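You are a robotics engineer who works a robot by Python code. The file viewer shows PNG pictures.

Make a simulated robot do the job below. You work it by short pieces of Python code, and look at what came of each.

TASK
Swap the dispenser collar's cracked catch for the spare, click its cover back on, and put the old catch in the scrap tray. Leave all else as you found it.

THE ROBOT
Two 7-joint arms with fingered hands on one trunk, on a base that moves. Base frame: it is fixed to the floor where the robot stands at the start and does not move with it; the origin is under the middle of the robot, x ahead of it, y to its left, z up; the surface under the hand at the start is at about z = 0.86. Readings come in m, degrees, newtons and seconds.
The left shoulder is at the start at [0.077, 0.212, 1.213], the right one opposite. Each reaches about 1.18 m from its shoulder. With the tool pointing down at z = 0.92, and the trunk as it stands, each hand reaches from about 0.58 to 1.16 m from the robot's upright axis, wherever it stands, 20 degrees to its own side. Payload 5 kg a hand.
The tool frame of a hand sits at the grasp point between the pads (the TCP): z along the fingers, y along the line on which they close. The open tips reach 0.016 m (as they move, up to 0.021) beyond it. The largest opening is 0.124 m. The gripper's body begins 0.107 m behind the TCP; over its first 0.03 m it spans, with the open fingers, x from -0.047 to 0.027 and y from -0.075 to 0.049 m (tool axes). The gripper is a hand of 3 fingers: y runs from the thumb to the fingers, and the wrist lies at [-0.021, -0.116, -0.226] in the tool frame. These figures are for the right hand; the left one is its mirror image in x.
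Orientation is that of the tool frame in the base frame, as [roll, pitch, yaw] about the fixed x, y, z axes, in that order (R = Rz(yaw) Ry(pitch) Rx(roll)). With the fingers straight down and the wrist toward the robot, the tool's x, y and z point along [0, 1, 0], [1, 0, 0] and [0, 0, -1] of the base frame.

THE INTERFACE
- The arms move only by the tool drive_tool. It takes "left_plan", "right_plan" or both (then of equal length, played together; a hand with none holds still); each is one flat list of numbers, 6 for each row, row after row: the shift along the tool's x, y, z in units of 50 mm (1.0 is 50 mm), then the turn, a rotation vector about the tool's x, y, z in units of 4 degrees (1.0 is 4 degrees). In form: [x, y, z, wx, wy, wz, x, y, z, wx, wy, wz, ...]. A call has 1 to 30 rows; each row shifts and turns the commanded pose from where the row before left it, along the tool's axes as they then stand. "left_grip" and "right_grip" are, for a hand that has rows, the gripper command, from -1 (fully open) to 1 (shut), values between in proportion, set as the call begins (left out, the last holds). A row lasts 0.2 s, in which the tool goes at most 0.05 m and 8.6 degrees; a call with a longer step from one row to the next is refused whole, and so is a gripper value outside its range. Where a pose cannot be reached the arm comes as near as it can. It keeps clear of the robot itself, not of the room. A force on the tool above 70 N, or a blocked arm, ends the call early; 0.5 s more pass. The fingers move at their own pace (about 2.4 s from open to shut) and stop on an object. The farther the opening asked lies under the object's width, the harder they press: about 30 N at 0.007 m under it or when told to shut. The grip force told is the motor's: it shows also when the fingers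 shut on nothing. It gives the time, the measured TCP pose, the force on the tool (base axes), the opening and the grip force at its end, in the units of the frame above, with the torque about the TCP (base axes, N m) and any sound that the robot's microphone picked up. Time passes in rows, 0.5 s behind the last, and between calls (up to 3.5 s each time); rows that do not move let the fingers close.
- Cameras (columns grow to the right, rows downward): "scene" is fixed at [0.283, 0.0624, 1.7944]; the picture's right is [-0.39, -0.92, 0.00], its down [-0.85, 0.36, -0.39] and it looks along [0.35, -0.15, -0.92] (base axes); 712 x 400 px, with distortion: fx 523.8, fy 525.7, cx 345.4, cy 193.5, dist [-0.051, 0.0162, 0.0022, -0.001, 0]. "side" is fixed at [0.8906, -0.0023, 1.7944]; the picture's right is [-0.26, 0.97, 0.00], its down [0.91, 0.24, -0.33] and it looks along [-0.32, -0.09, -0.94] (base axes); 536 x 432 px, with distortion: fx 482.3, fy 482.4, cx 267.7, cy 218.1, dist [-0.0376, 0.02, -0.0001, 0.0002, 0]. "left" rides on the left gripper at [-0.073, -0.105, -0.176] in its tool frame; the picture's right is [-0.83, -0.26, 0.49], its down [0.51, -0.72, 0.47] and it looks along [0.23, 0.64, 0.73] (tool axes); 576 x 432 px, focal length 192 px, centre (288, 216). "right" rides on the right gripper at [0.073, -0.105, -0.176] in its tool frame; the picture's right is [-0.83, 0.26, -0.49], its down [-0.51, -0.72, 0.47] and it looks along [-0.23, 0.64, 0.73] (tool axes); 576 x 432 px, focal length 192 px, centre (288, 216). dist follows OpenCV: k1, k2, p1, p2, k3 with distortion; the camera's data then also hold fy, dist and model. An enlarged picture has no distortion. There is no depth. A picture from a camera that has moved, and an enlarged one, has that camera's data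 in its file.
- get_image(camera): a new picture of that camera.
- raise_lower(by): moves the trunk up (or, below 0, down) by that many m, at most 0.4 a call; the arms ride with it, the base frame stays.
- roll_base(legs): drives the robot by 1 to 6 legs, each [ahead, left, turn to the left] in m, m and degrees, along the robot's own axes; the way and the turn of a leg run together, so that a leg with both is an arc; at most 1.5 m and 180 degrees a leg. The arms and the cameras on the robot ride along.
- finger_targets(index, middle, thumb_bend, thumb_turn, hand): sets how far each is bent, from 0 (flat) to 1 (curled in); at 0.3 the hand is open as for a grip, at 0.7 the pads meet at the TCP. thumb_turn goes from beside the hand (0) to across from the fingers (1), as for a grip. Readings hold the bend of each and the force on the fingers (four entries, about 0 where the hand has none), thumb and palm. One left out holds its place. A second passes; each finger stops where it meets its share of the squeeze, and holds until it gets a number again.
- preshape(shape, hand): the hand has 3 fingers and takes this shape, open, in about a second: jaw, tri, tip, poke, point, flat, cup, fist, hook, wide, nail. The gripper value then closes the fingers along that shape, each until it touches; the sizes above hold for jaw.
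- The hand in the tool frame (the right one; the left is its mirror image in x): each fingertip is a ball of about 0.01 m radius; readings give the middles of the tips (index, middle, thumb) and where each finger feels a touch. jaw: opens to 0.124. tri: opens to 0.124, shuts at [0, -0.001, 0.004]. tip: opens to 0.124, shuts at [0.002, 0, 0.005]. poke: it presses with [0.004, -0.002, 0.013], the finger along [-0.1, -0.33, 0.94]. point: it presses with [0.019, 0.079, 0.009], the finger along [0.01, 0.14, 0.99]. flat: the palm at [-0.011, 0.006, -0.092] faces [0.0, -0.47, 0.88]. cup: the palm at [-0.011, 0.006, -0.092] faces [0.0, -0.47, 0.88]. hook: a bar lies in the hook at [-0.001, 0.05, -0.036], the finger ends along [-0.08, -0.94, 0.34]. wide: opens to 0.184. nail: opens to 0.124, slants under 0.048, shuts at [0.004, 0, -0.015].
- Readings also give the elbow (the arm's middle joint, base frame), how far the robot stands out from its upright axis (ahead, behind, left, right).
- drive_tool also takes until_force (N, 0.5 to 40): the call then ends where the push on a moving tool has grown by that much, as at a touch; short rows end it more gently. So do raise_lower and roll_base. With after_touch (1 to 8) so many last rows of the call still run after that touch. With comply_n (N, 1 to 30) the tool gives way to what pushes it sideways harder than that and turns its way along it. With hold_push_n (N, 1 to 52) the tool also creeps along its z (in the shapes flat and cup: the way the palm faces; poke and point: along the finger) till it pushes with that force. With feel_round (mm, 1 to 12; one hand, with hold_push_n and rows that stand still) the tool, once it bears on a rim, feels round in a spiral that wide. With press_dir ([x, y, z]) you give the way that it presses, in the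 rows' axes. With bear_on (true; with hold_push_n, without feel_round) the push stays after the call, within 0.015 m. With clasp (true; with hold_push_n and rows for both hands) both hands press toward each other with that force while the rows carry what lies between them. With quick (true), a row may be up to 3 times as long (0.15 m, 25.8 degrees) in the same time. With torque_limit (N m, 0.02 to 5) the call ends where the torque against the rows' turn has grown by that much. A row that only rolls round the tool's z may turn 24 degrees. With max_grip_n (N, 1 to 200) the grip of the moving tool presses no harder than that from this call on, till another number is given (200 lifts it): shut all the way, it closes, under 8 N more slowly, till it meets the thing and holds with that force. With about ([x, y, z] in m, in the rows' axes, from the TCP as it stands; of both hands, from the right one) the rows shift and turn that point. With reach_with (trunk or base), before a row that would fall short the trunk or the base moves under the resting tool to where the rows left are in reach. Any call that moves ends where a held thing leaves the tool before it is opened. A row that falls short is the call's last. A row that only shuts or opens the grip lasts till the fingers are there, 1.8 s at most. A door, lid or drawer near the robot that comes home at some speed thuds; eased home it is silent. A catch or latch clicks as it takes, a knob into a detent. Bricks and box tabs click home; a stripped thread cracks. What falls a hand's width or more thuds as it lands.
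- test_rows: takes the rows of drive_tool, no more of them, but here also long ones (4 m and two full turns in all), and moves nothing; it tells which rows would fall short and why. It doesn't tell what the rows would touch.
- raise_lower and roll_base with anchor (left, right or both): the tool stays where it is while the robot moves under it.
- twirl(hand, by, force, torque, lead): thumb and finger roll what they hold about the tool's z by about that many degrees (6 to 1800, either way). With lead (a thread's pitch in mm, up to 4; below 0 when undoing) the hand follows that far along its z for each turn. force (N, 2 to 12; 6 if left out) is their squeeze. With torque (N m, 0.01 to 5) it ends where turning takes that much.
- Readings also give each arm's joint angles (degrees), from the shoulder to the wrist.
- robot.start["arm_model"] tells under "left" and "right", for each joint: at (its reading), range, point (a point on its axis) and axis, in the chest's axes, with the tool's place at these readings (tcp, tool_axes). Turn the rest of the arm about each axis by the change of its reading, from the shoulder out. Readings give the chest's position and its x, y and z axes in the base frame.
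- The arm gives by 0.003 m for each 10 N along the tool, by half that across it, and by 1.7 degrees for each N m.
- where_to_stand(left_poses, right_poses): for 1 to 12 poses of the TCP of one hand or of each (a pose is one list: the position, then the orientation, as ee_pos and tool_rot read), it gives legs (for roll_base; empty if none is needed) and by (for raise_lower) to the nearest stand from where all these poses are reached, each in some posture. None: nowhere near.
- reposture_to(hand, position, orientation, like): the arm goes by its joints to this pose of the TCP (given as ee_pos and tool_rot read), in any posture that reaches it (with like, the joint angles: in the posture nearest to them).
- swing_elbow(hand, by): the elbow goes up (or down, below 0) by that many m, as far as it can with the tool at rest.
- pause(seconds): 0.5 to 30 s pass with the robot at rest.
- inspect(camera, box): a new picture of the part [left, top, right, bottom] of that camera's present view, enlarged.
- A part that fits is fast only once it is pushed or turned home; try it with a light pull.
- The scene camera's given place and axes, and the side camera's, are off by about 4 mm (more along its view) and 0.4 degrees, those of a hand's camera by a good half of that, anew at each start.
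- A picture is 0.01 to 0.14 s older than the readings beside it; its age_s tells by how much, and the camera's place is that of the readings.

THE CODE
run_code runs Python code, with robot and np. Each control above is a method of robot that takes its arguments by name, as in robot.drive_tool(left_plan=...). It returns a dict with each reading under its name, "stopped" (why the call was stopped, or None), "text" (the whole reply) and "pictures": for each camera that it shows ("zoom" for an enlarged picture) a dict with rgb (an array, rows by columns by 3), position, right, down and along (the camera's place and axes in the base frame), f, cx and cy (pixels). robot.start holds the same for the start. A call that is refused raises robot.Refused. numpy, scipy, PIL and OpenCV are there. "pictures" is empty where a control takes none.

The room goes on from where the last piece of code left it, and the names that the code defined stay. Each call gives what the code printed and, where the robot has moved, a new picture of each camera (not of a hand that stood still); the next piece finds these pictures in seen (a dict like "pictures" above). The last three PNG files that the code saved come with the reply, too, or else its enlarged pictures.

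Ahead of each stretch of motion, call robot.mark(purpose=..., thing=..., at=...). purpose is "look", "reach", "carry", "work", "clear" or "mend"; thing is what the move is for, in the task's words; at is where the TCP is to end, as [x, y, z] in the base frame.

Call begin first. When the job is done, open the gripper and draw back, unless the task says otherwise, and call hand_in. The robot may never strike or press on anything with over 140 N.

Request:
begin()

```text
The code runs in /workdir/runs/start0.
t: 0.0
left_ee_pos: [0.8205, 0.2232, 1.0887]
left_tool_rot: [179.9, 0.0, 90.0]
left_wrist_force: [0.6, 0.0, 1.1]
left_ft_torque: [-0.03, 0.0, 0.0]
left_width: 0.1239
left_grip_force: 0.0
left_shape: jaw
left_bend: [0.3, 0.3, 0.3, 0.97]
left_finger forces: [0.0, 0.1, 0.0, 0.0, 0.0, 0.0]
left_fingertips: [[-0.0091, 0.0712, 0.0044], [0.0155, 0.0708, 0.0044], [-0.0004, -0.0729, 0.0018]]
left_joint angles: [79.9, 7.6, -2.9, 101.8, 8.9, -115.1, 4.8]
left_elbow: [0.4653, 0.2754, 0.9404]
right_ee_pos: [0.6214, -0.3851, 1.0856]
right_tool_rot: [-179.9, 0.0, 90.0]
right_wrist_force: [-0.2, 0.2, 0.2]
right_ft_torque: [-0.04, 0.0, 0.0]
right_width: 0.1237
right_grip_force: 0.0
right_shape: jaw
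right_bend: [0.3, 0.3, 0.3, 0.97]
right_finger forces: [0.1, 0.1, 0.1, 0.0, 0.1, 0.0]
right_fingertips: [[0.0093, 0.0712, 0.004], [-0.0154, 0.0712, 0.0049], [-0.0001, -0.0717, 0.0015]]
right_joint angles: [69.4, 72.7, -19.2, 126.3, -113.2, 88.0, -139.9]
right_elbow: [0.2051, -0.6637, 1.1187]
trunk travel left (down, up): [-0.408, 0.155]
robot x, y, heading: [0.0007, 0.0014, -0.2]
stands out: [0.916, 0.268, 0.339, 0.758]
chest position: [0.0592, 0.0002, 1.222]
chest axes: [[0.8735, 0.0, -0.4869], [0.0, 1.0, 0.0], [0.4869, 0.0, 0.8735]]
at 0 s; pictures: scene, right, left, side
```

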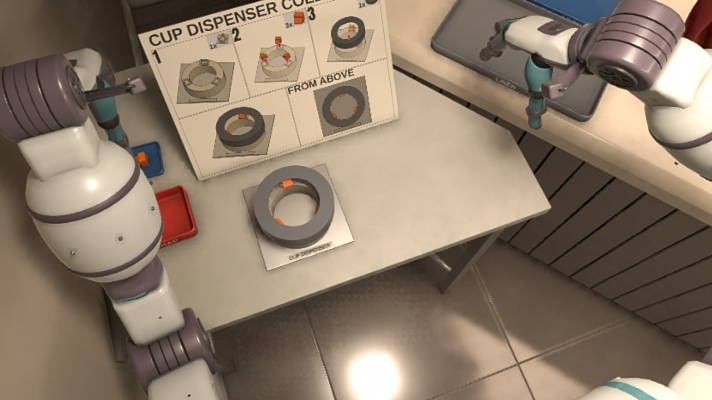

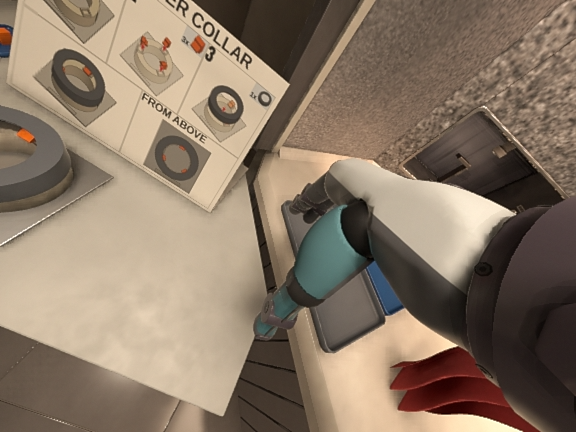

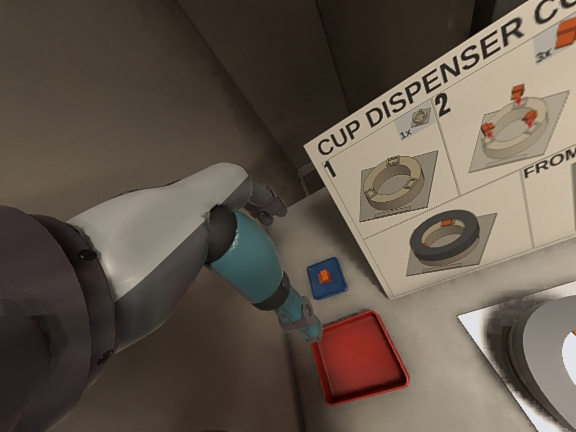

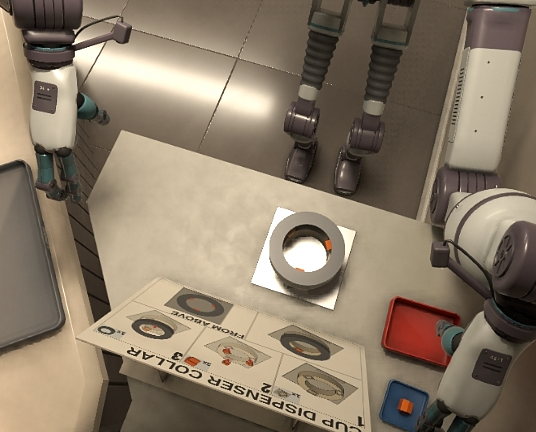

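```python
from PIL import Image
import os, json
def zoom(cam, box, name):
    r = robot.inspect(camera=cam, box=box)
    p = r['pictures']['zoom']
    Image.fromarray(p['rgb']).save(name)
    print(name, p['rgb'].shape, {k:v for k,v in p.items() if k!='rgb'})
    return p
z1=zoom('scene',[130,0,410,190],'card.png')
z2=zoom('scene',[230,150,365,275],'collar_s.png')
z3=zoom('side',[245,195,370,315],'collar_side.png')
print(robot.start.keys())
print({k:{kk:vv for kk,vv in v.items() if kk!='rgb'} for k,v in robot.start['pictures'].items()})
```

```text
card.png (398, 712, 3) {'position': array([0.283 , 0.0624, 1.7944]), 'right': array([-0.3946, -0.9189,  0.    ]), 'down': array([-0.8478,  0.364 , -0.3856]), 'along': array([ 0.3543, -0.1521, -0.9227]), 'f': 1081.6, 'cx': 514.2, 'cy': 404.9, 'age_s': 0.027}
collar_s.png (398, 712, 3) {'position': array([0.283 , 0.0624, 1.7944]), 'right': array([-0.3946, -0.9189,  0.    ]), 'down': array([-0.8478,  0.364 , -0.3856]), 'along': array([ 0.3543, -0.1521, -0.9227]), 'f': 1667.4, 'cx': 508.8, 'cy': 138.6, 'age_s': 0.027}
collar_side.png (434, 536, 3) {'position': array([ 0.8906, -0.0023,  1.7944]), 'right': array([-0.2568,  0.9665,  0.    ]), 'down': array([ 0.912 ,  0.2423, -0.3311]), 'along': array([-0.32  , -0.085 , -0.9436]), 'f': 1738.9, 'cx': 123.9, 'cy': 83.3, 'age_s': 0.026}
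dict_keys(['stopped', 'text', 't', 'left_ee_pos', 'left_tool_rot', 'left_wrist_force', 'left_ft_torque', 'left_width', 'left_grip_force', 'left_shape', 'left_bend', 'left_finger forces', 'left_fingertips', 'left_joint angles', 'left_elbow', 'right_ee_pos', 'right_tool_rot', 'right_wrist_force', 'right_ft_torque', 'right_width', 'right_grip_force', 'right_shape', 'right_bend', 'right_finger forces', 'right_fingertips', 'right_joint angles', 'right_elbow', 'trunk travel left (down, up)', 'robot x, y, heading', 'stands out', 'chest position', 'chest axes', 'pictures', 'arm_model'])
{'scene': {'position': array([0.283 , 0.0624, 1.7944]), 'right': array([-0.3946, -0.9189,  0.    ]), 'down': array([-0.8478,  0.364 , -0.3856]), 'along': array([ 0.3543, -0.1521, -0.9227]), 'f': 523.8, 'cx': 345.4, 'cy': 193.5, 'fy': 525.7, 'dist': array([-0.051 ,  0.0162,  0.0022, -0.001 ,  0.    ]), 'model': 'radial', 'age_s': 0.027}, 'right': {'position': array([ 0.5176, -0.3133,  1.2622]), 'right': array([ 0.2619, -0.8306,  0.4914]), 'down': array([-0.7206, -0.5071, -0.4729]), 'along': array([ 0.6419, -0.2302, -0.7313]), 'f': 192.2, 'cx': 288.0, 'cy': 216.0, 'age_s': 0.042}, 'left': {'position': array([0.7152, 0.1492, 1.2643]), 'right': array([-0.262 , -0.8306, -0.4913]), 'down': array([-0.7222,  0.5065, -0.471 ]), 'along': array([ 0.6401,  0.2315, -0.7327]), 'f': 192.2, 'cx': 288.0, 'cy': 216.0, 'age_s': 0.032}, 'side': {'position': array([ 0.8906, -0.0023,  1.7944]), 'right': array([-0.2568,  0.9665,  0.    ]), 'down': array([ 0.912 ,  0.2423, -0.3311]), 'along': array([-0.32  , -0.085 , -0.9436]), 'f': 482.3, 'cx': 267.7, 'cy': 218.1, 'fy': 482.4, 'dist': array([-0.0376,  0.02  , -0.0001,  0.0002,  0.    ]), 'model': 'radial', 'age_s': 0.026}}
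at 0 s; pictures: card.png, collar_s.png, collar_side.png
```

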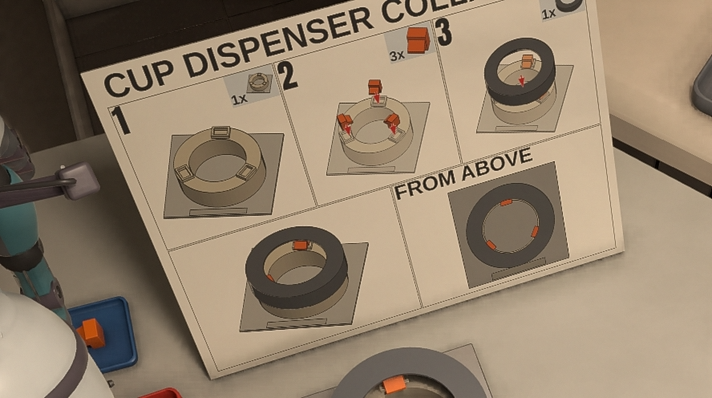

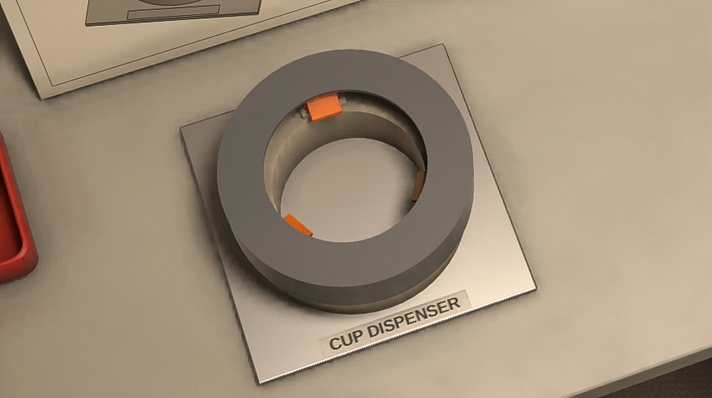

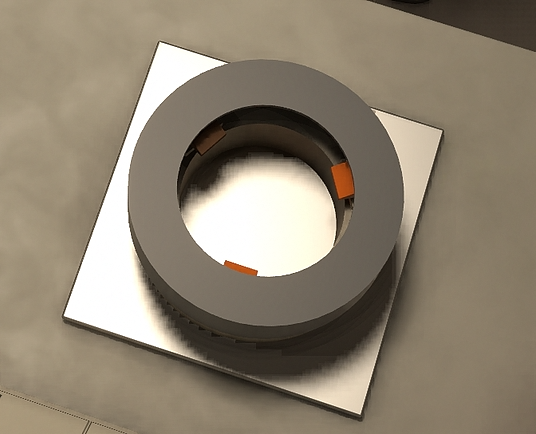

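```python
z=zoom('scene',[170,45,245,115],'a.png')
z=zoom('scene',[245,20,320,90],'b.png')
z=zoom('scene',[315,0,390,70],'c.png')
```

```text
a.png (398, 712, 3) {'position': array([0.283 , 0.0624, 1.7944]), 'right': array([-0.3946, -0.9189,  0.    ]), 'down': array([-0.8478,  0.364 , -0.3856]), 'along': array([ 0.3543, -0.1521, -0.9227]), 'f': 2925.5, 'cx': 1131.8, 'cy': 836.2, 'age_s': 0.027}
b.png (398, 712, 3) {'position': array([0.283 , 0.0624, 1.7944]), 'right': array([-0.3946, -0.9189,  0.    ]), 'down': array([-0.8478,  0.364 , -0.3856]), 'along': array([ 0.3543, -0.1521, -0.9227]), 'f': 2932.7, 'cx': 710.5, 'cy': 977.1, 'age_s': 0.027}
c.png (398, 712, 3) {'position': array([0.283 , 0.0624, 1.7944]), 'right': array([-0.3946, -0.9189,  0.    ]), 'down': array([-0.8478,  0.364 , -0.3856]), 'along': array([ 0.3543, -0.1521, -0.9227]), 'f': 2932.7, 'cx': 315.2, 'cy': 1089.8, 'age_s': 0.027}
at 0 s; pictures: a.png, b.png, c.png
```

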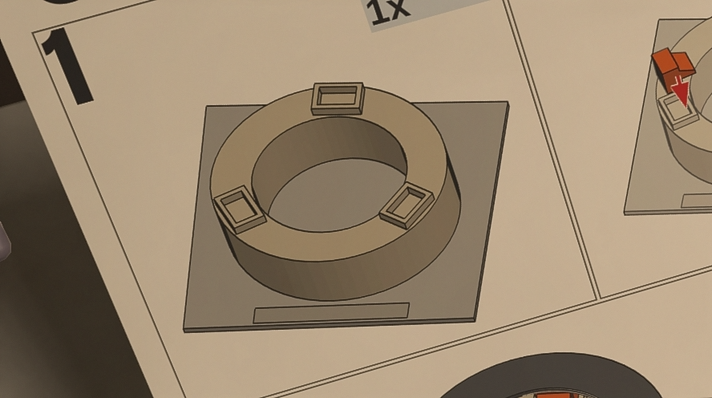

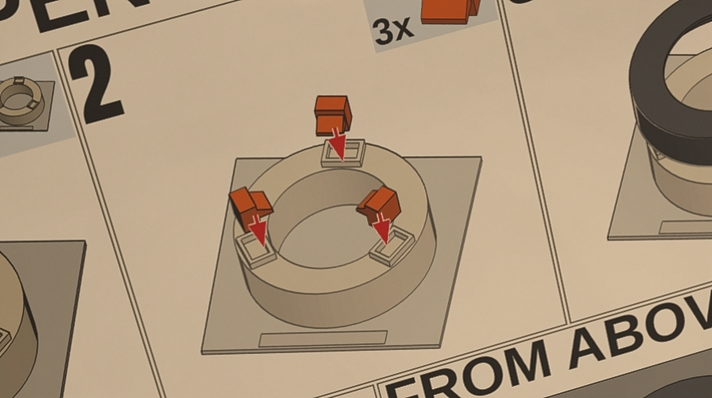

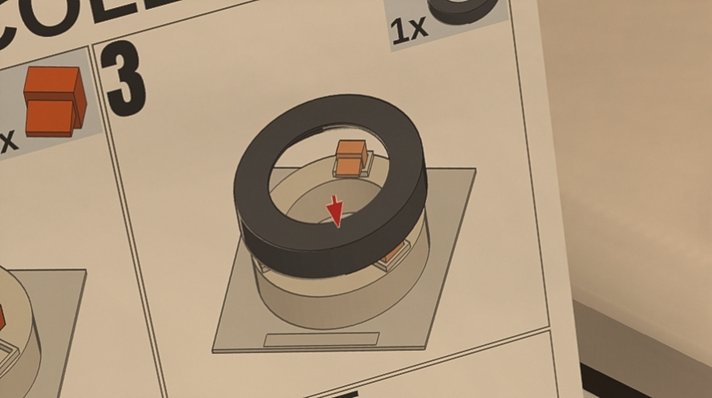

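```python
z=zoom('left',[455,70,576,180],'a.png')
z=zoom('left',[295,245,360,310],'b.png')
z=zoom('side',[370,370,440,432],'c.png')
```

```text
a.png (432, 576, 3) {'position': array([0.7152, 0.1492, 1.2643]), 'right': array([-0.262 , -0.8306, -0.4913]), 'down': array([-0.7222,  0.5065, -0.471 ]), 'along': array([ 0.6401,  0.2315, -0.7327]), 'f': 754.9, 'cx': -555.1, 'cy': 573.4, 'age_s': 0.032}
b.png (432, 576, 3) {'position': array([0.7152, 0.1492, 1.2643]), 'right': array([-0.262 , -0.8306, -0.4913]), 'down': array([-0.7222,  0.5065, -0.471 ]), 'along': array([ 0.6401,  0.2315, -0.7327]), 'f': 1277.5, 'cx': 25.5, 'cy': -192.7, 'age_s': 0.032}
c.png (434, 536, 3) {'position': array([ 0.8906, -0.0023,  1.7944]), 'right': array([-0.2568,  0.9665,  0.    ]), 'down': array([ 0.912 ,  0.2423, -0.3311]), 'along': array([-0.32  , -0.085 , -0.9436]), 'f': 3297.0, 'cx': -678.5, 'cy': -1043.4, 'age_s': 0.026}
at 0 s; pictures: a.png, b.png, c.png
```

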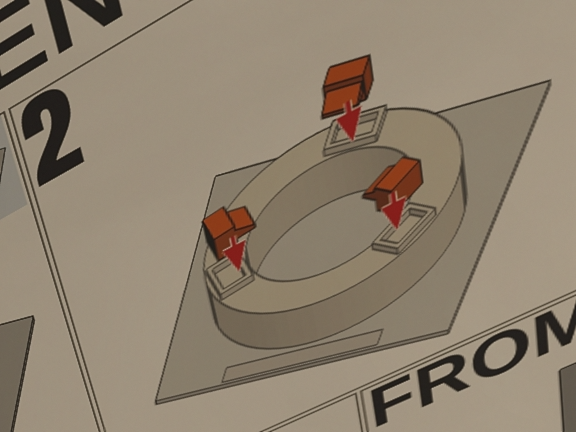

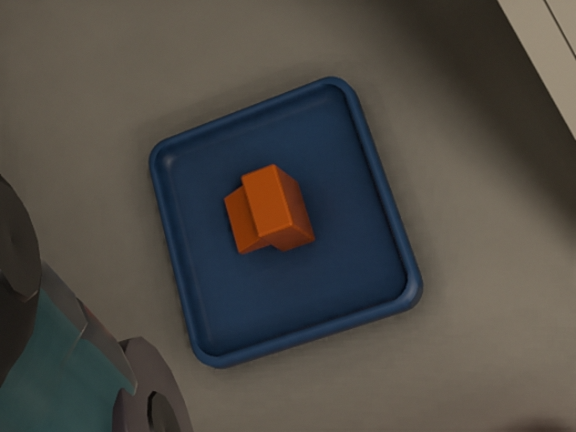

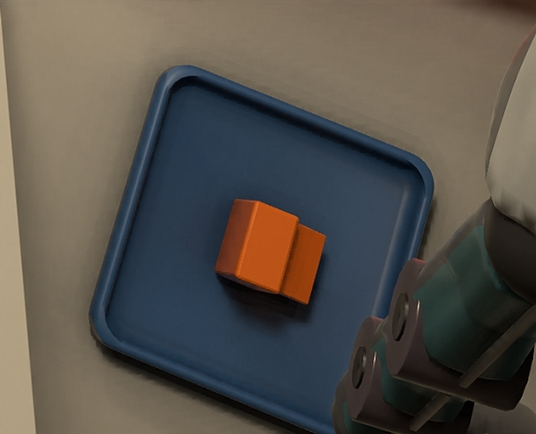

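```python
def ray(p,u,v):
    d=p['along']+p['right']*(u-p['cx'])/p['f']+p['down']*(v-p['cy'])/p['f']
    return np.array(p['position']),d/np.linalg.norm(d)
def onz(p,u,v,z):
    o,d=ray(p,u,v); return o+d*(z-o[2])/d[2]
def proj(p,X):
    X=np.atleast_2d(X)-p['position']
    w=X@p['along']
    return np.stack([p['cx']+p['f']*(X@p['right'])/w,p['cy']+p['f']*(X@p['down'])/w],-1)
def tri(*obs):
    A=np.zeros((3,3));b=np.zeros(3);rs=[]
    for p,u,v in obs:
        o,d=ray(p,u,v);M=np.eye(3)-np.outer(d,d);A+=M;b+=M@o;rs.append((o,M))
    X=np.linalg.solve(A,b)
    return X,[round(float(np.linalg.norm(M@(X-o))),4) for o,M in rs]
np.set_printoptions(precision=4,suppress=True)
sp_left=robot.inspect(camera='left',box=[295,245,360,310])['pictures']['zoom']
sp_side=z
for a,b in [((160,42),(444,44)),((442,129),(181,127)),((63,319),(537,289)),((361,417),(259,384))]:
    pass
# plate corners: side z3 / scene z2
pairs=[((160,42),(537,290)),((443,129),(259,384)),((361,417),(180,127)),((63,319),(444,44))]
for a,b in pairs:
    print(tri((z3,*a),(z2,*b)))
cs=zoom('scene',[245,158,345,255],'a.png')
cd=zoom('side',[262,205,352,300],'b.png')
cr=zoom('right',[0,90,130,250],'c.png')
```

```text
(array([ 0.5458, -0.0705,  0.8639]), [0.0021, 0.0021])
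(array([0.5563, 0.0967, 0.866 ]), [0.0028, 0.0028])
(array([0.7248, 0.0865, 0.8656]), [0.0028, 0.0028])
(array([ 0.7144, -0.0812,  0.8638]), [0.002, 0.002])
a.png (398, 712, 3) {'position': array([0.283 , 0.0624, 1.7944]), 'right': array([-0.3946, -0.9189,  0.    ]), 'down': array([-0.8478,  0.364 , -0.3856]), 'along': array([ 0.3543, -0.1521, -0.9227]), 'f': 2152.5, 'cx': 563.4, 'cy': 145.7, 'age_s': 0.027}
b.png (434, 536, 3) {'position': array([ 0.8906, -0.0023,  1.7944]), 'right': array([-0.2568,  0.9665,  0.    ]), 'down': array([ 0.912 ,  0.2423, -0.3311]), 'along': array([-0.32  , -0.085 , -0.9436]), 'f': 2198.9, 'cx': 88.3, 'cy': 59.7, 'age_s': 0.026}
c.png (432, 576, 3) {'position': array([ 0.5176, -0.3133,  1.2622]), 'right': array([ 0.2619, -0.8306,  0.4914]), 'down': array([-0.7206, -0.5071, -0.4729]), 'along': array([ 0.6419, -0.2302, -0.7313]), 'f': 519.0, 'cx': 777.6, 'cy': 340.2, 'age_s': 0.042}
at 0 s; pictures: a.png, b.png, c.png
```

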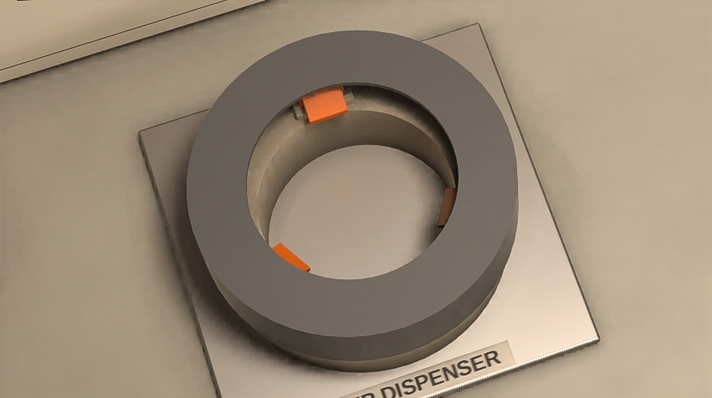

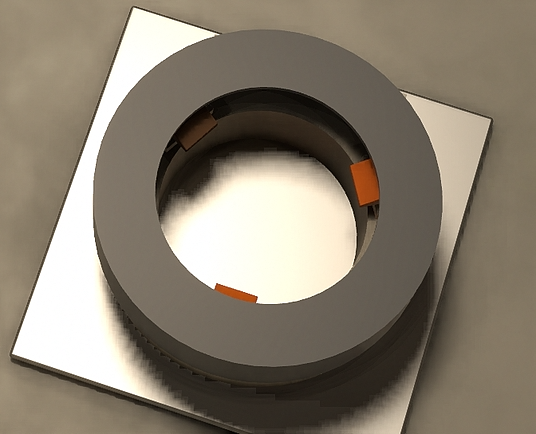

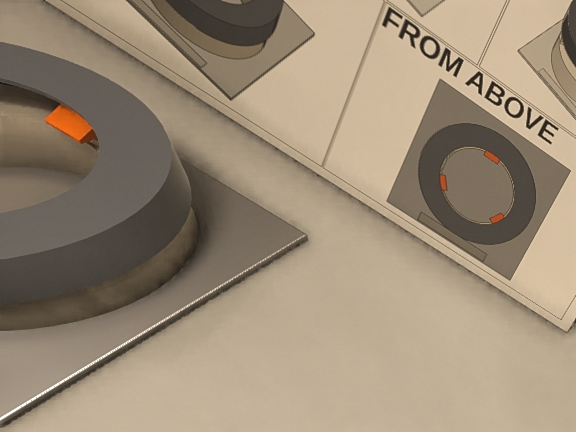

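```python
import cv2
from scipy.optimize import least_squares
from scipy import ndimage as ndi
def circ(c,r,z,n=180):
    t=np.linspace(0,2*np.pi,n,endpoint=False)
    return np.stack([c[0]+r*np.cos(t),c[1]+r*np.sin(t),np.full(n,z)],-1)
def fitc(P):
    P=np.array(P)[:,:2]
    A=np.c_[2*P,np.ones(len(P))];s=np.linalg.lstsq(A,(P**2).sum(1),rcond=None)[0]
    r=np.sqrt(s[2]+s[0]**2+s[1]**2)
    return s[:2],r,np.std(np.linalg.norm(P-s[:2],axis=1))
outs=[(187,190),(360,30),(518,180),(350,336),(230,94),(470,75),(470,288),(236,296)]
ins=[(247,185),(355,83),(459,180),(350,280),(275,117),(425,108),(430,250),(276,253)]
outd=[(93,198),(268,29),(442,198),(268,367),(145,79),(391,79),(391,318),(145,318)]
ind=[(155,195),(267,87),(380,195),(267,304),(188,119),(347,119),(347,272),(188,272)]
for zz in [0.90,0.91,0.92,0.93,0.94]:
    print(zz,[ (np.round(a,4),round(b,4),round(c,4)) for a,b,c in [fitc([onz(p,*q,zz) for q in Q]) for p,Q in [(cs,outs),(cs,ins),(cd,outd),(cd,ind)]]])
for n,p,q in [('A',cs,(310,123)),('A',cs,(347,113))]: pass
print('front catch tip', tri((cs,310,123),(cd,258,296)), tri((cs,347,113),(cd,217,283)))
print('left catch tip', tri((cs,279,243),(cd,360,207)), tri((cs,311,268),(cd,351,163)))
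print('dark catch tip', tri((cs,445,189),(cd,185,151)), tri((cs,438,225),(cd,218,125)))
print('spare top', tri((sp_left,242,175),(sp_side,280,293)),tri((sp_left,275,164),(sp_side,236,276)),tri((sp_left,293,224),(sp_side,257,201)),tri((sp_left,259,236),(sp_side,298,218)))
print('spare tongue', tri((sp_left,224,198),(sp_side,308,304)),tri((sp_left,239,253),(sp_side,326,235)))
print('spare bottom', tri((sp_left,315,239),(sp_side,236,199)),tri((sp_left,297,181),(sp_side,216,270)))
```

```text
0.9 [(array([0.6481, 0.0078]), np.float64(0.0733), np.float64(0.0009)), (array([0.6481, 0.008 ]), np.float64(0.0476), np.float64(0.0004)), (array([0.6258, 0.0057]), np.float64(0.0737), np.float64(0.0007)), (array([0.6258, 0.0056]), np.float64(0.0475), np.float64(0.0005))]
0.91 [(array([0.644 , 0.0084]), np.float64(0.0725), np.float64(0.0009)), (array([0.6441, 0.0086]), np.float64(0.047), np.float64(0.0004)), (array([0.6288, 0.0056]), np.float64(0.0729), np.float64(0.0007)), (array([0.6287, 0.0055]), np.float64(0.0469), np.float64(0.0004))]
0.92 [(array([0.6399, 0.009 ]), np.float64(0.0717), np.float64(0.0009)), (array([0.64  , 0.0092]), np.float64(0.0465), np.float64(0.0004)), (array([0.6317, 0.0055]), np.float64(0.0721), np.float64(0.0007)), (array([0.6317, 0.0054]), np.float64(0.0464), np.float64(0.0004))]
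0.93 [(array([0.6358, 0.0096]), np.float64(0.0709), np.float64(0.0008)), (array([0.6359, 0.0098]), np.float64(0.046), np.float64(0.0004)), (array([0.6347, 0.0054]), np.float64(0.0713), np.float64(0.0007)), (array([0.6347, 0.0053]), np.float64(0.0459), np.float64(0.0004))]
0.94 [(array([0.6318, 0.0102]), np.float64(0.0701), np.float64(0.0008)), (array([0.6318, 0.0104]), np.float64(0.0454), np.float64(0.0004)), (array([0.6376, 0.0054]), np.float64(0.0704), np.float64(0.0007)), (array([0.6376, 0.0053]), np.float64(0.0453), np.float64(0.0004))]
front catch tip (array([0.6741, 0.0142, 0.9168]), [0.0025, 0.0025]) (array([ 0.6728, -0.003 ,  0.9154]), [0.0028, 0.0028])
left catch tip (array([0.6266, 0.0464, 0.9162]), [0.0027, 0.0027]) (array([0.6096, 0.0382, 0.9183]), [0.0023, 0.0023])
dark catch tip (array([ 0.6217, -0.0293,  0.916 ]), [0.0028, 0.0028]) (array([ 0.6071, -0.0194,  0.9164]), [0.002, 0.002])
spare top (array([0.8695, 0.2444, 0.8862]), [0.0012, 0.0012]) (array([0.8683, 0.2334, 0.8851]), [0.0009, 0.0009]) (array([0.8492, 0.2354, 0.8858]), [0.0009, 0.0009]) (array([0.8505, 0.2465, 0.8853]), [0.0008, 0.0008])
spare tongue (array([0.87  , 0.2553, 0.8748]), [0.0009, 0.0009]) (array([0.8523, 0.2572, 0.8747]), [0.0008, 0.0008])
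spare bottom (array([0.8492, 0.2353, 0.8656]), [0.0009, 0.0009]) (array([0.8678, 0.233 , 0.8662]), [0.0009, 0.0009])
at 0 s; pictures: none, as the robot has not moved
```

```python
from scipy.spatial.transform import Rotation as Rot, Slerp
S0=robot.start['pictures']
def und(p,u,v):
    if 'dist' not in p: return u,v
    K=np.array([[p['f'],0,p['cx']],[0,p['fy'],p['cy']],[0,0,1]])
    q=cv2.undistortPoints(np.array([[[u,v]]],float),K,np.array(p['dist']))[0,0]
    return p['cx']+q[0]*p['f'],p['cy']+q[1]*p['f']
def U(cam,u,v):
    p=S0[cam]; return (p,*und(p,u,v))
print('card bl',tri(U('scene',199,180),U('side',366,345),U('left',390,299)))
print('card br',tri(U('scene',398,119),U('side',160,277),U('right',211,211)))
print('card tl',tri(U('scene',135,31),U('left',304,146)))
print('card tr',tri(U('side',77,338),U('right',290,82)))
for q in [(374,310),(409,384),(328,403),(311,330)]: print('red',onz(S0['left'],*q,0.875))
for q in [(392,296),(381,350),(450,367),(461,314)]: print('red side',onz(*U('side',*q),0.875))
for q in [(122,130),(86,203),(430,225)]: print('table',onz(*U('side',*q),0.86))
def Rdown(h):  # tool pointing down, tool y at heading h (deg)
    return Rot.from_euler('xyz',[180,0,90+h],degrees=True).as_matrix()
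def pose(r,hand):
    return np.array(r[hand+'_ee_pos'],float),Rot.from_euler('xyz',r[hand+'_tool_rot'],degrees=True).as_matrix()
def rows(p,R,path):
    out=[]
    for q,Q in path:
        out+=list(R.T@(np.array(q)-p)/0.05)+list(np.degrees(Rot.from_matrix(R.T@Q).as_rotvec())/4)
        p,R=np.array(q),Q
    return [float(x) for x in out]
last=robot.start
p,R=pose(last,'right')
for h in [0,30,50,70]:
    t=robot.test_rows(right_plan=rows(p,R,[((0.635,0.0075,1.0),Rdown(h)),((0.635,0.0075,0.915),Rdown(h))]))
    print(h,t['text'])
p,R=pose(last,'left')
t=robot.test_rows(left_plan=rows(p,R,[((0.604,-0.04,1.0),Rdown(-33)),((0.604,-0.04,0.925),Rdown(-33)),((0.604,-0.04,1.0),Rdown(-33)),((0.74,0.24,0.98),Rdown(-15)),((0.74,0.24,0.89),Rdown(-15)),((0.86,0.24,0.95),Rdown(-6)),((0.86,0.24,0.88),Rdown(-6))]))
print(t['text'])
z=zoom('side',[372,285,472,375],'a.png')
z=zoom('side',[275,222,305,247],'b.png')
z=zoom('left',[440,270,576,432],'c.png')
```

```text
card bl (array([0.7742, 0.1554, 0.8766]), [0.0039, 0.0009, 0.0039])
card br (array([ 0.7511, -0.2589,  0.8674]), [0.0051, 0.0027, 0.0071])
card tl (array([0.9438, 0.1485, 1.1117]), [0.0058, 0.0058])
card tr (array([ 0.8984, -0.2717,  1.1289]), [0.0038, 0.0038])
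red [0.771  0.1846 0.875 ]
red [0.6734 0.1897 0.875 ]
red [0.68   0.3152 0.875 ]
red [0.7808 0.3064 0.875 ]
red side [0.6706 0.1859 0.875 ]
red side [0.775 0.184 0.875]
red side [0.7728 0.3127 0.875 ]
red side [0.6711 0.3195 0.875 ]
table [ 0.4573 -0.4497  0.86  ]
table [ 0.6388 -0.4615  0.86  ]
table [0.5028 0.2391 0.86  ]
0 every row is in reach
right fingertips at the last pose, as now bent (base frame): [[0.707, 0.017, 0.911], [0.708, -0.008, 0.91], [0.564, 0.008, 0.912]]
30 every row is in reach
right fingertips at the last pose, as now bent (base frame): [[0.693, 0.051, 0.911], [0.706, 0.03, 0.91], [0.573, -0.028, 0.912]]
50 every row is in reach
right fingertips at the last pose, as now bent (base frame): [[0.674, 0.068, 0.911], [0.694, 0.053, 0.91], [0.589, -0.047, 0.912]]
70 right hand would fall short: row 1, 2 (row 1: joint 7 at its end (1 is at the shoulder); short by 0.028 m and 5.0 degrees; another posture of the arm reaches the last pose; with reach_with the robot looks for a place from which the rows are in reach)
right fingertips at the last pose, as now bent (base frame): [[0.652, 0.078, 0.911], [0.675, 0.07, 0.91], [0.611, -0.06, 0.912]]
every row is in reach
left fingertips at the last pose, as now bent (base frame): [[0.929, 0.224, 0.876], [0.932, 0.248, 0.875], [0.788, 0.248, 0.878]]
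a.png (434, 536, 3) {'position': array([ 0.8906, -0.0023,  1.7944]), 'right': array([-0.2568,  0.9665,  0.    ]), 'down': array([ 0.912 ,  0.2423, -0.3311]), 'along': array([-0.32  , -0.085 , -0.9436]), 'f': 2293.2, 'cx': -470.7, 'cy': -318.9, 'age_s': 0.026}
b.png (434, 536, 3) {'position': array([ 0.8906, -0.0023,  1.7944]), 'right': array([-0.2568,  0.9665,  0.    ]), 'down': array([ 0.912 ,  0.2423, -0.3311]), 'along': array([-0.32  , -0.085 , -0.9436]), 'f': 7553.9, 'cx': -81.8, 'cy': -40.3, 'age_s': 0.026}
c.png (432, 576, 3) {'position': array([0.7152, 0.1492, 1.2643]), 'right': array([-0.262 , -0.8306, -0.4913]), 'down': array([-0.7222,  0.5065, -0.471 ]), 'along': array([ 0.6401,  0.2315, -0.7327]), 'f': 512.6, 'cx': -192.0, 'cy': -144.0, 'age_s': 0.032}
at 0 s; pictures: scene, side, a.png, b.png, c.png
```

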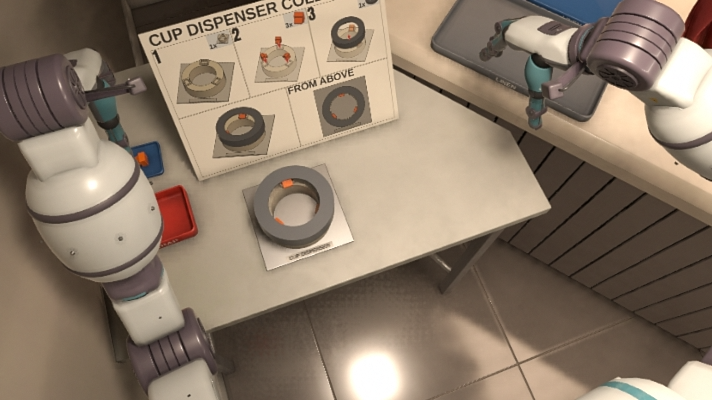

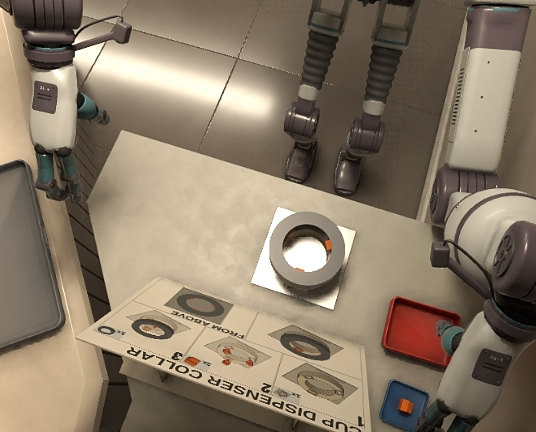

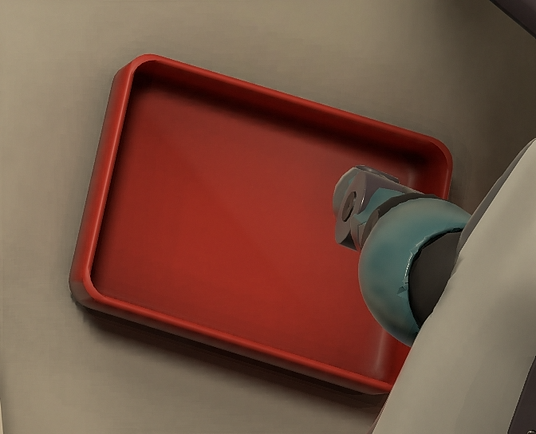

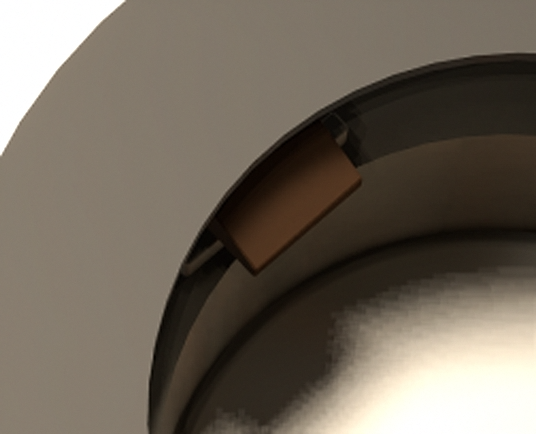

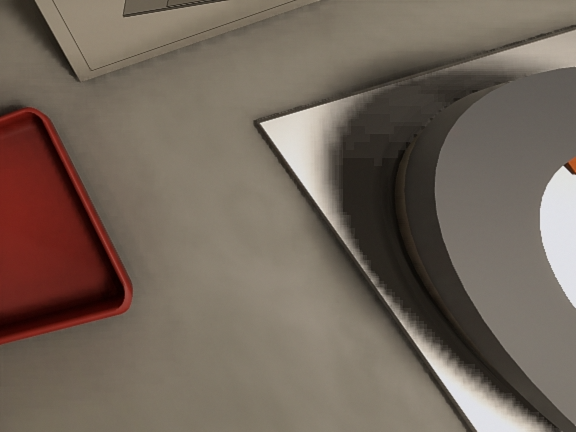

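```python
z=zoom('scene',[140,180,215,255],'a.png')
z=zoom('scene',[120,135,185,195],'b.png')
from PIL import ImageDraw
def overlay(p,curves,name,scale=1):
    im=Image.fromarray(p['rgb']).convert('RGB')
    if scale!=1: im=im.resize((im.width*scale,im.height*scale),Image.LANCZOS)
    d=ImageDraw.Draw(im)
    for C,col in curves:
        for u,v in (proj(p,C)+0.5)*scale-0.5:
            d.ellipse([u-0.7,v-0.7,u+0.7,v+0.7],fill=col)
    im.save(name)
c=(0.635,0.0075)
overlay(cr,[(circ(c,0.071,0.932),'lime'),(circ(c,0.046,0.932),'lime'),(circ(c,0.071,0.90),'cyan'),(circ(c,0.067,0.864),'yellow')],'c.png')
```

```text
a.png (398, 712, 3) {'position': array([0.283 , 0.0624, 1.7944]), 'right': array([-0.3946, -0.9189,  0.    ]), 'down': array([-0.8478,  0.364 , -0.3856]), 'along': array([ 0.3543, -0.1521, -0.9227]), 'f': 2771.4, 'cx': 1248.5, 'cy': 72.3, 'age_s': 0.027}
b.png (398, 712, 3) {'position': array([0.283 , 0.0624, 1.7944]), 'right': array([-0.3946, -0.9189,  0.    ]), 'down': array([-0.8478,  0.364 , -0.3856]), 'along': array([ 0.3543, -0.1521, -0.9227]), 'f': 3446.5, 'cx': 1633.7, 'cy': 388.5, 'age_s': 0.027}
at 0 s; pictures: a.png, b.png, c.png
```

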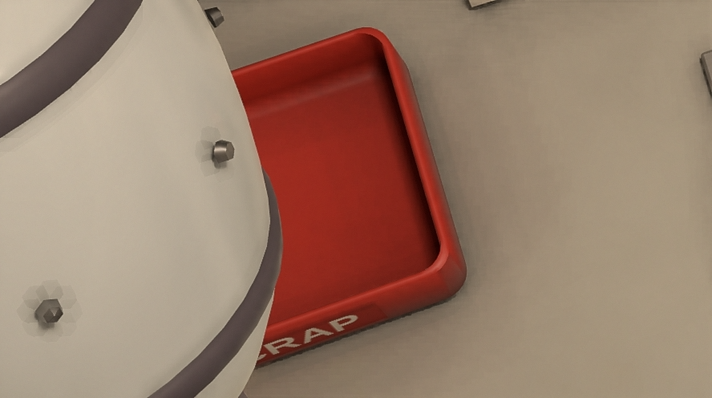

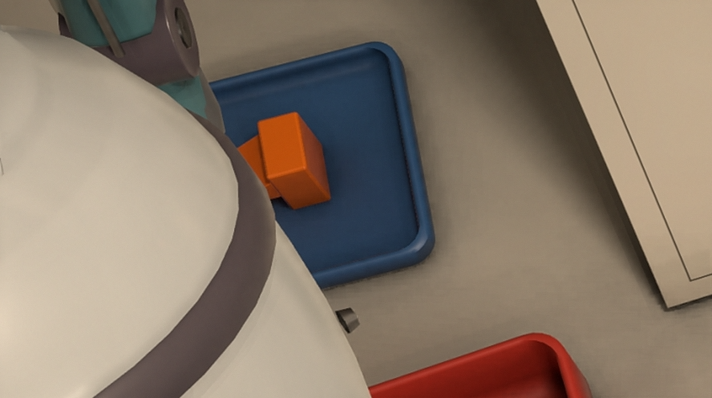

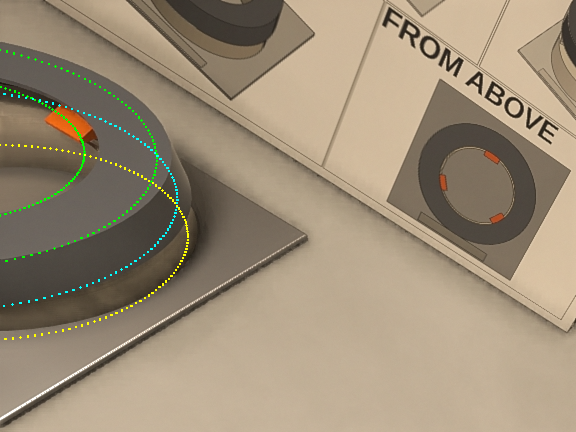

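```python
from scipy.interpolate import CubicSpline, PchipInterpolator
def smooth(p0,R0,wps,vmax=0.035,wmax=6.0,n=None,blend=0.0,rot_span=(0,1)):
    """waypoints -> eased list of poses. wps: list of (p,R). corners rounded by blend (m)."""
    P=[np.array(p0,float)]+[np.array(w[0],float) for w in wps]; Rs=[R0]+[w[1] for w in wps]
    seg=[max(np.linalg.norm(P[i+1]-P[i])/vmax,np.degrees(Rot.from_matrix(Rs[i].T@Rs[i+1]).magnitude())/wmax,1e-3) for i in range(len(wps))]
    s=np.r_[0,np.cumsum(seg)]
    sl=Slerp(s,Rot.from_matrix(np.array(Rs)))
    P=np.array(P)
    def lin(t): return np.array([np.interp(t,s,P[:,k]) for k in range(3)])
    def pos(t):
        b=min(blend/vmax,t,s[-1]-t)
        if b<=1e-9: return lin(t)
        return np.mean([lin(x) for x in np.linspace(t-b,t+b,21)],0)
    if n is None: n=int(min(30,max(2,np.ceil(s[-1]*1.3))))
    u=np.linspace(0,1,401); v=np.clip(np.minimum(u,1-u)/0.22,0.08,1); cu=np.r_[0,np.cumsum((v[1:]+v[:-1])/2)]; cu/=cu[-1]
    ts=np.interp(np.arange(1,n+1)/n,u,cu)*s[-1]; ts[-1]=s[-1]
    return [(pos(t),sl(min(t,s[-1])).as_matrix()) for t in ts]
def show(r,hand):
    for k in ['ee_pos','tool_rot','wrist_force','ft_torque','width','grip_force','bend','finger forces','fingertips']:
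        print(' ',k,r.get(hand+'_'+k))
    print('  t',r['t'],'stopped',r['stopped'], {k:v for k,v in r.items() if 'sound' in k or 'heard' in k or 'touch' in k or 'mean' in k})
def go(hand,wps,grip=None,vmax=0.035,wmax=6.0,n=None,blend=0.0,hold=0,**kw):
    global last
    p,R=pose(last,hand)
    pl=rows(p,R,smooth(p,R,wps,vmax,wmax,n,blend))+[0.0]*6*hold
    a={hand+'_plan':pl}
    if grip is not None: a[hand+'_grip']=grip
    last=robot.drive_tool(**a,**kw)
    show(last,hand)
    return last
robot.mark(purpose='reach',thing='cover',at=[0.637,0.007,0.915])
last=robot.preshape(shape='wide',hand='right')
show(last,'right')
r=go('right',[((0.632,-0.08,1.03),Rdown(27)),((0.637,0.007,0.975),Rdown(30))],blend=0.05)
print(r['text'])
```

```text
ee_pos [0.6214, -0.3851, 1.0857]
  tool_rot [180.0, 0.0, 90.0]
  wrist_force [0.7, -0.1, 0.5]
  ft_torque [0.0, 0.01, 0.03]
  width 0.1829
  grip_force 0.1
  bend [0.15, 0.17, 0.0, 1.0]
  finger forces [0.1, 0.0, 0.0, 0.1, 0.1, 0.1]
  fingertips [[0.0093, 0.1011, -0.0181], [-0.016, 0.1002, -0.0172], [0.0001, -0.1032, -0.019]]
  t 0.9 stopped None {}
  ee_pos [0.6371, 0.0057, 0.9734]
  tool_rot [-179.8, 0.0, 119.8]
  wrist_force [-0.5, 0.7, -1.2]
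  ft_torque [-0.01, -0.02, 0.01]
  width 0.1839
  grip_force 0.1
  bend [0.15, 0.16, 0.0, 1.0]
  finger forces [0.0, 0.0, 0.0, 0.0, 0.1, 0.1]
  fingertips [[0.0084, 0.1006, -0.0191], [-0.0159, 0.1014, -0.018], [0.0001, -0.1032, -0.019]]
  t 4.5 stopped None {}
t: 4.5
left_ee_pos: [0.8205, 0.2233, 1.0887]
left_tool_rot: [179.9, 0.0, 90.0]
left_wrist_force: [0.1, -0.7, 0.5]
left_ft_torque: [0.0, 0.01, 0.02]
left_width: 0.1239
left_grip_force: 0.0
left_shape: jaw
left_bend: [0.3, 0.3, 0.3, 0.97]
left_finger forces: [0.0, 0.0, 0.1, 0.1, 0.0, 0.1]
left_fingertips: [[-0.0091, 0.0712, 0.0044], [0.0155, 0.0708, 0.0044], [-0.0004, -0.0729, 0.0018]]
left_joint angles: [79.9, 7.6, -2.9, 101.8, 8.9, -115.0, 4.8]
left_elbow: [0.4653, 0.2754, 0.9404]
right_ee_pos: [0.6371, 0.0057, 0.9734]
right_tool_rot: [-179.8, 0.0, 119.8]
right_wrist_force: [-0.5, 0.7, -1.2]
right_ft_torque: [-0.01, -0.02, 0.01]
right_width: 0.1839
right_grip_force: 0.1
right_shape: wide
right_bend: [0.15, 0.16, 0.0, 1.0]
right_finger forces: [0.0, 0.0, 0.0, 0.0, 0.1, 0.1]
right_fingertips: [[0.0084, 0.1006, -0.0191], [-0.0159, 0.1014, -0.018], [0.0001, -0.1032, -0.019]]
right_joint angles: [82.4, 31.0, -49.8, 124.7, -134.2, 94.3, -140.8]
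right_elbow: [0.4306, -0.4325, 0.9803]
right joints allow a turn about the tool's z of: [320.0, -30.0]
trunk travel left (down, up): [-0.408, 0.155]
robot x, y, heading: [0.0007, 0.0014, -0.2]
stands out: [0.916, 0.268, 0.339, 0.526]
chest position: [0.0592, 0.0003, 1.2223]
chest axes: [[0.8736, -0.0001, -0.4866], [0.0, 1.0, -0.0001], [0.4866, 0.0001, 0.8736]]
at 4 s; pictures: scene, right, side
```

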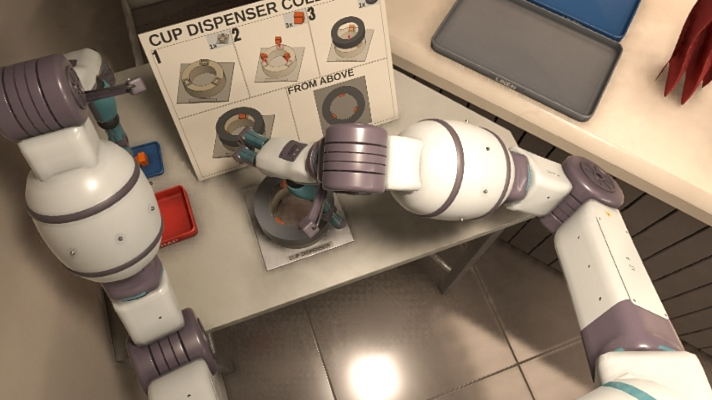

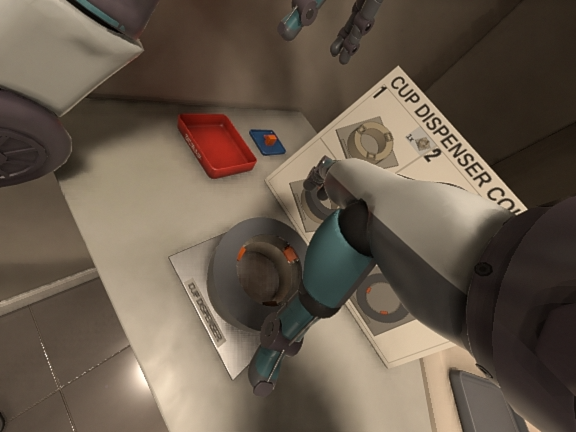

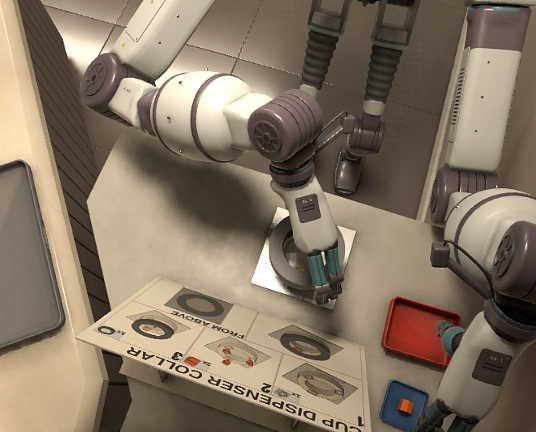

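```python
cr2=zoom('right',[160,205,340,385],'a.png')
c=(0.637,0.007)
overlay(cr2,[(circ(c,0.071,0.932),'lime'),(circ(c,0.046,0.932),'lime'),(circ(c,0.071,0.90),'cyan'),(circ(c,0.067,0.864),'yellow')],'b.png',2)
cr3=zoom('right',[225,230,315,315],'c.png')
```

```text
a.png (432, 576, 3) {'position': array([0.5104, 0.0177, 1.1504]), 'right': array([ 0.6387, -0.5904,  0.4934]), 'down': array([-0.3771, -0.7991, -0.4682]), 'along': array([ 0.6707,  0.1129, -0.7331]), 'f': 461.3, 'cx': 379.2, 'cy': 26.4, 'age_s': 0.029}
c.png (432, 576, 3) {'position': array([0.5104, 0.0177, 1.1504]), 'right': array([ 0.6387, -0.5904,  0.4934]), 'down': array([-0.3771, -0.7991, -0.4682]), 'along': array([ 0.6707,  0.1129, -0.7331]), 'f': 976.9, 'cx': 379.5, 'cy': -71.2, 'age_s': 0.029}
at 4 s; pictures: a.png, b.png, c.png
```

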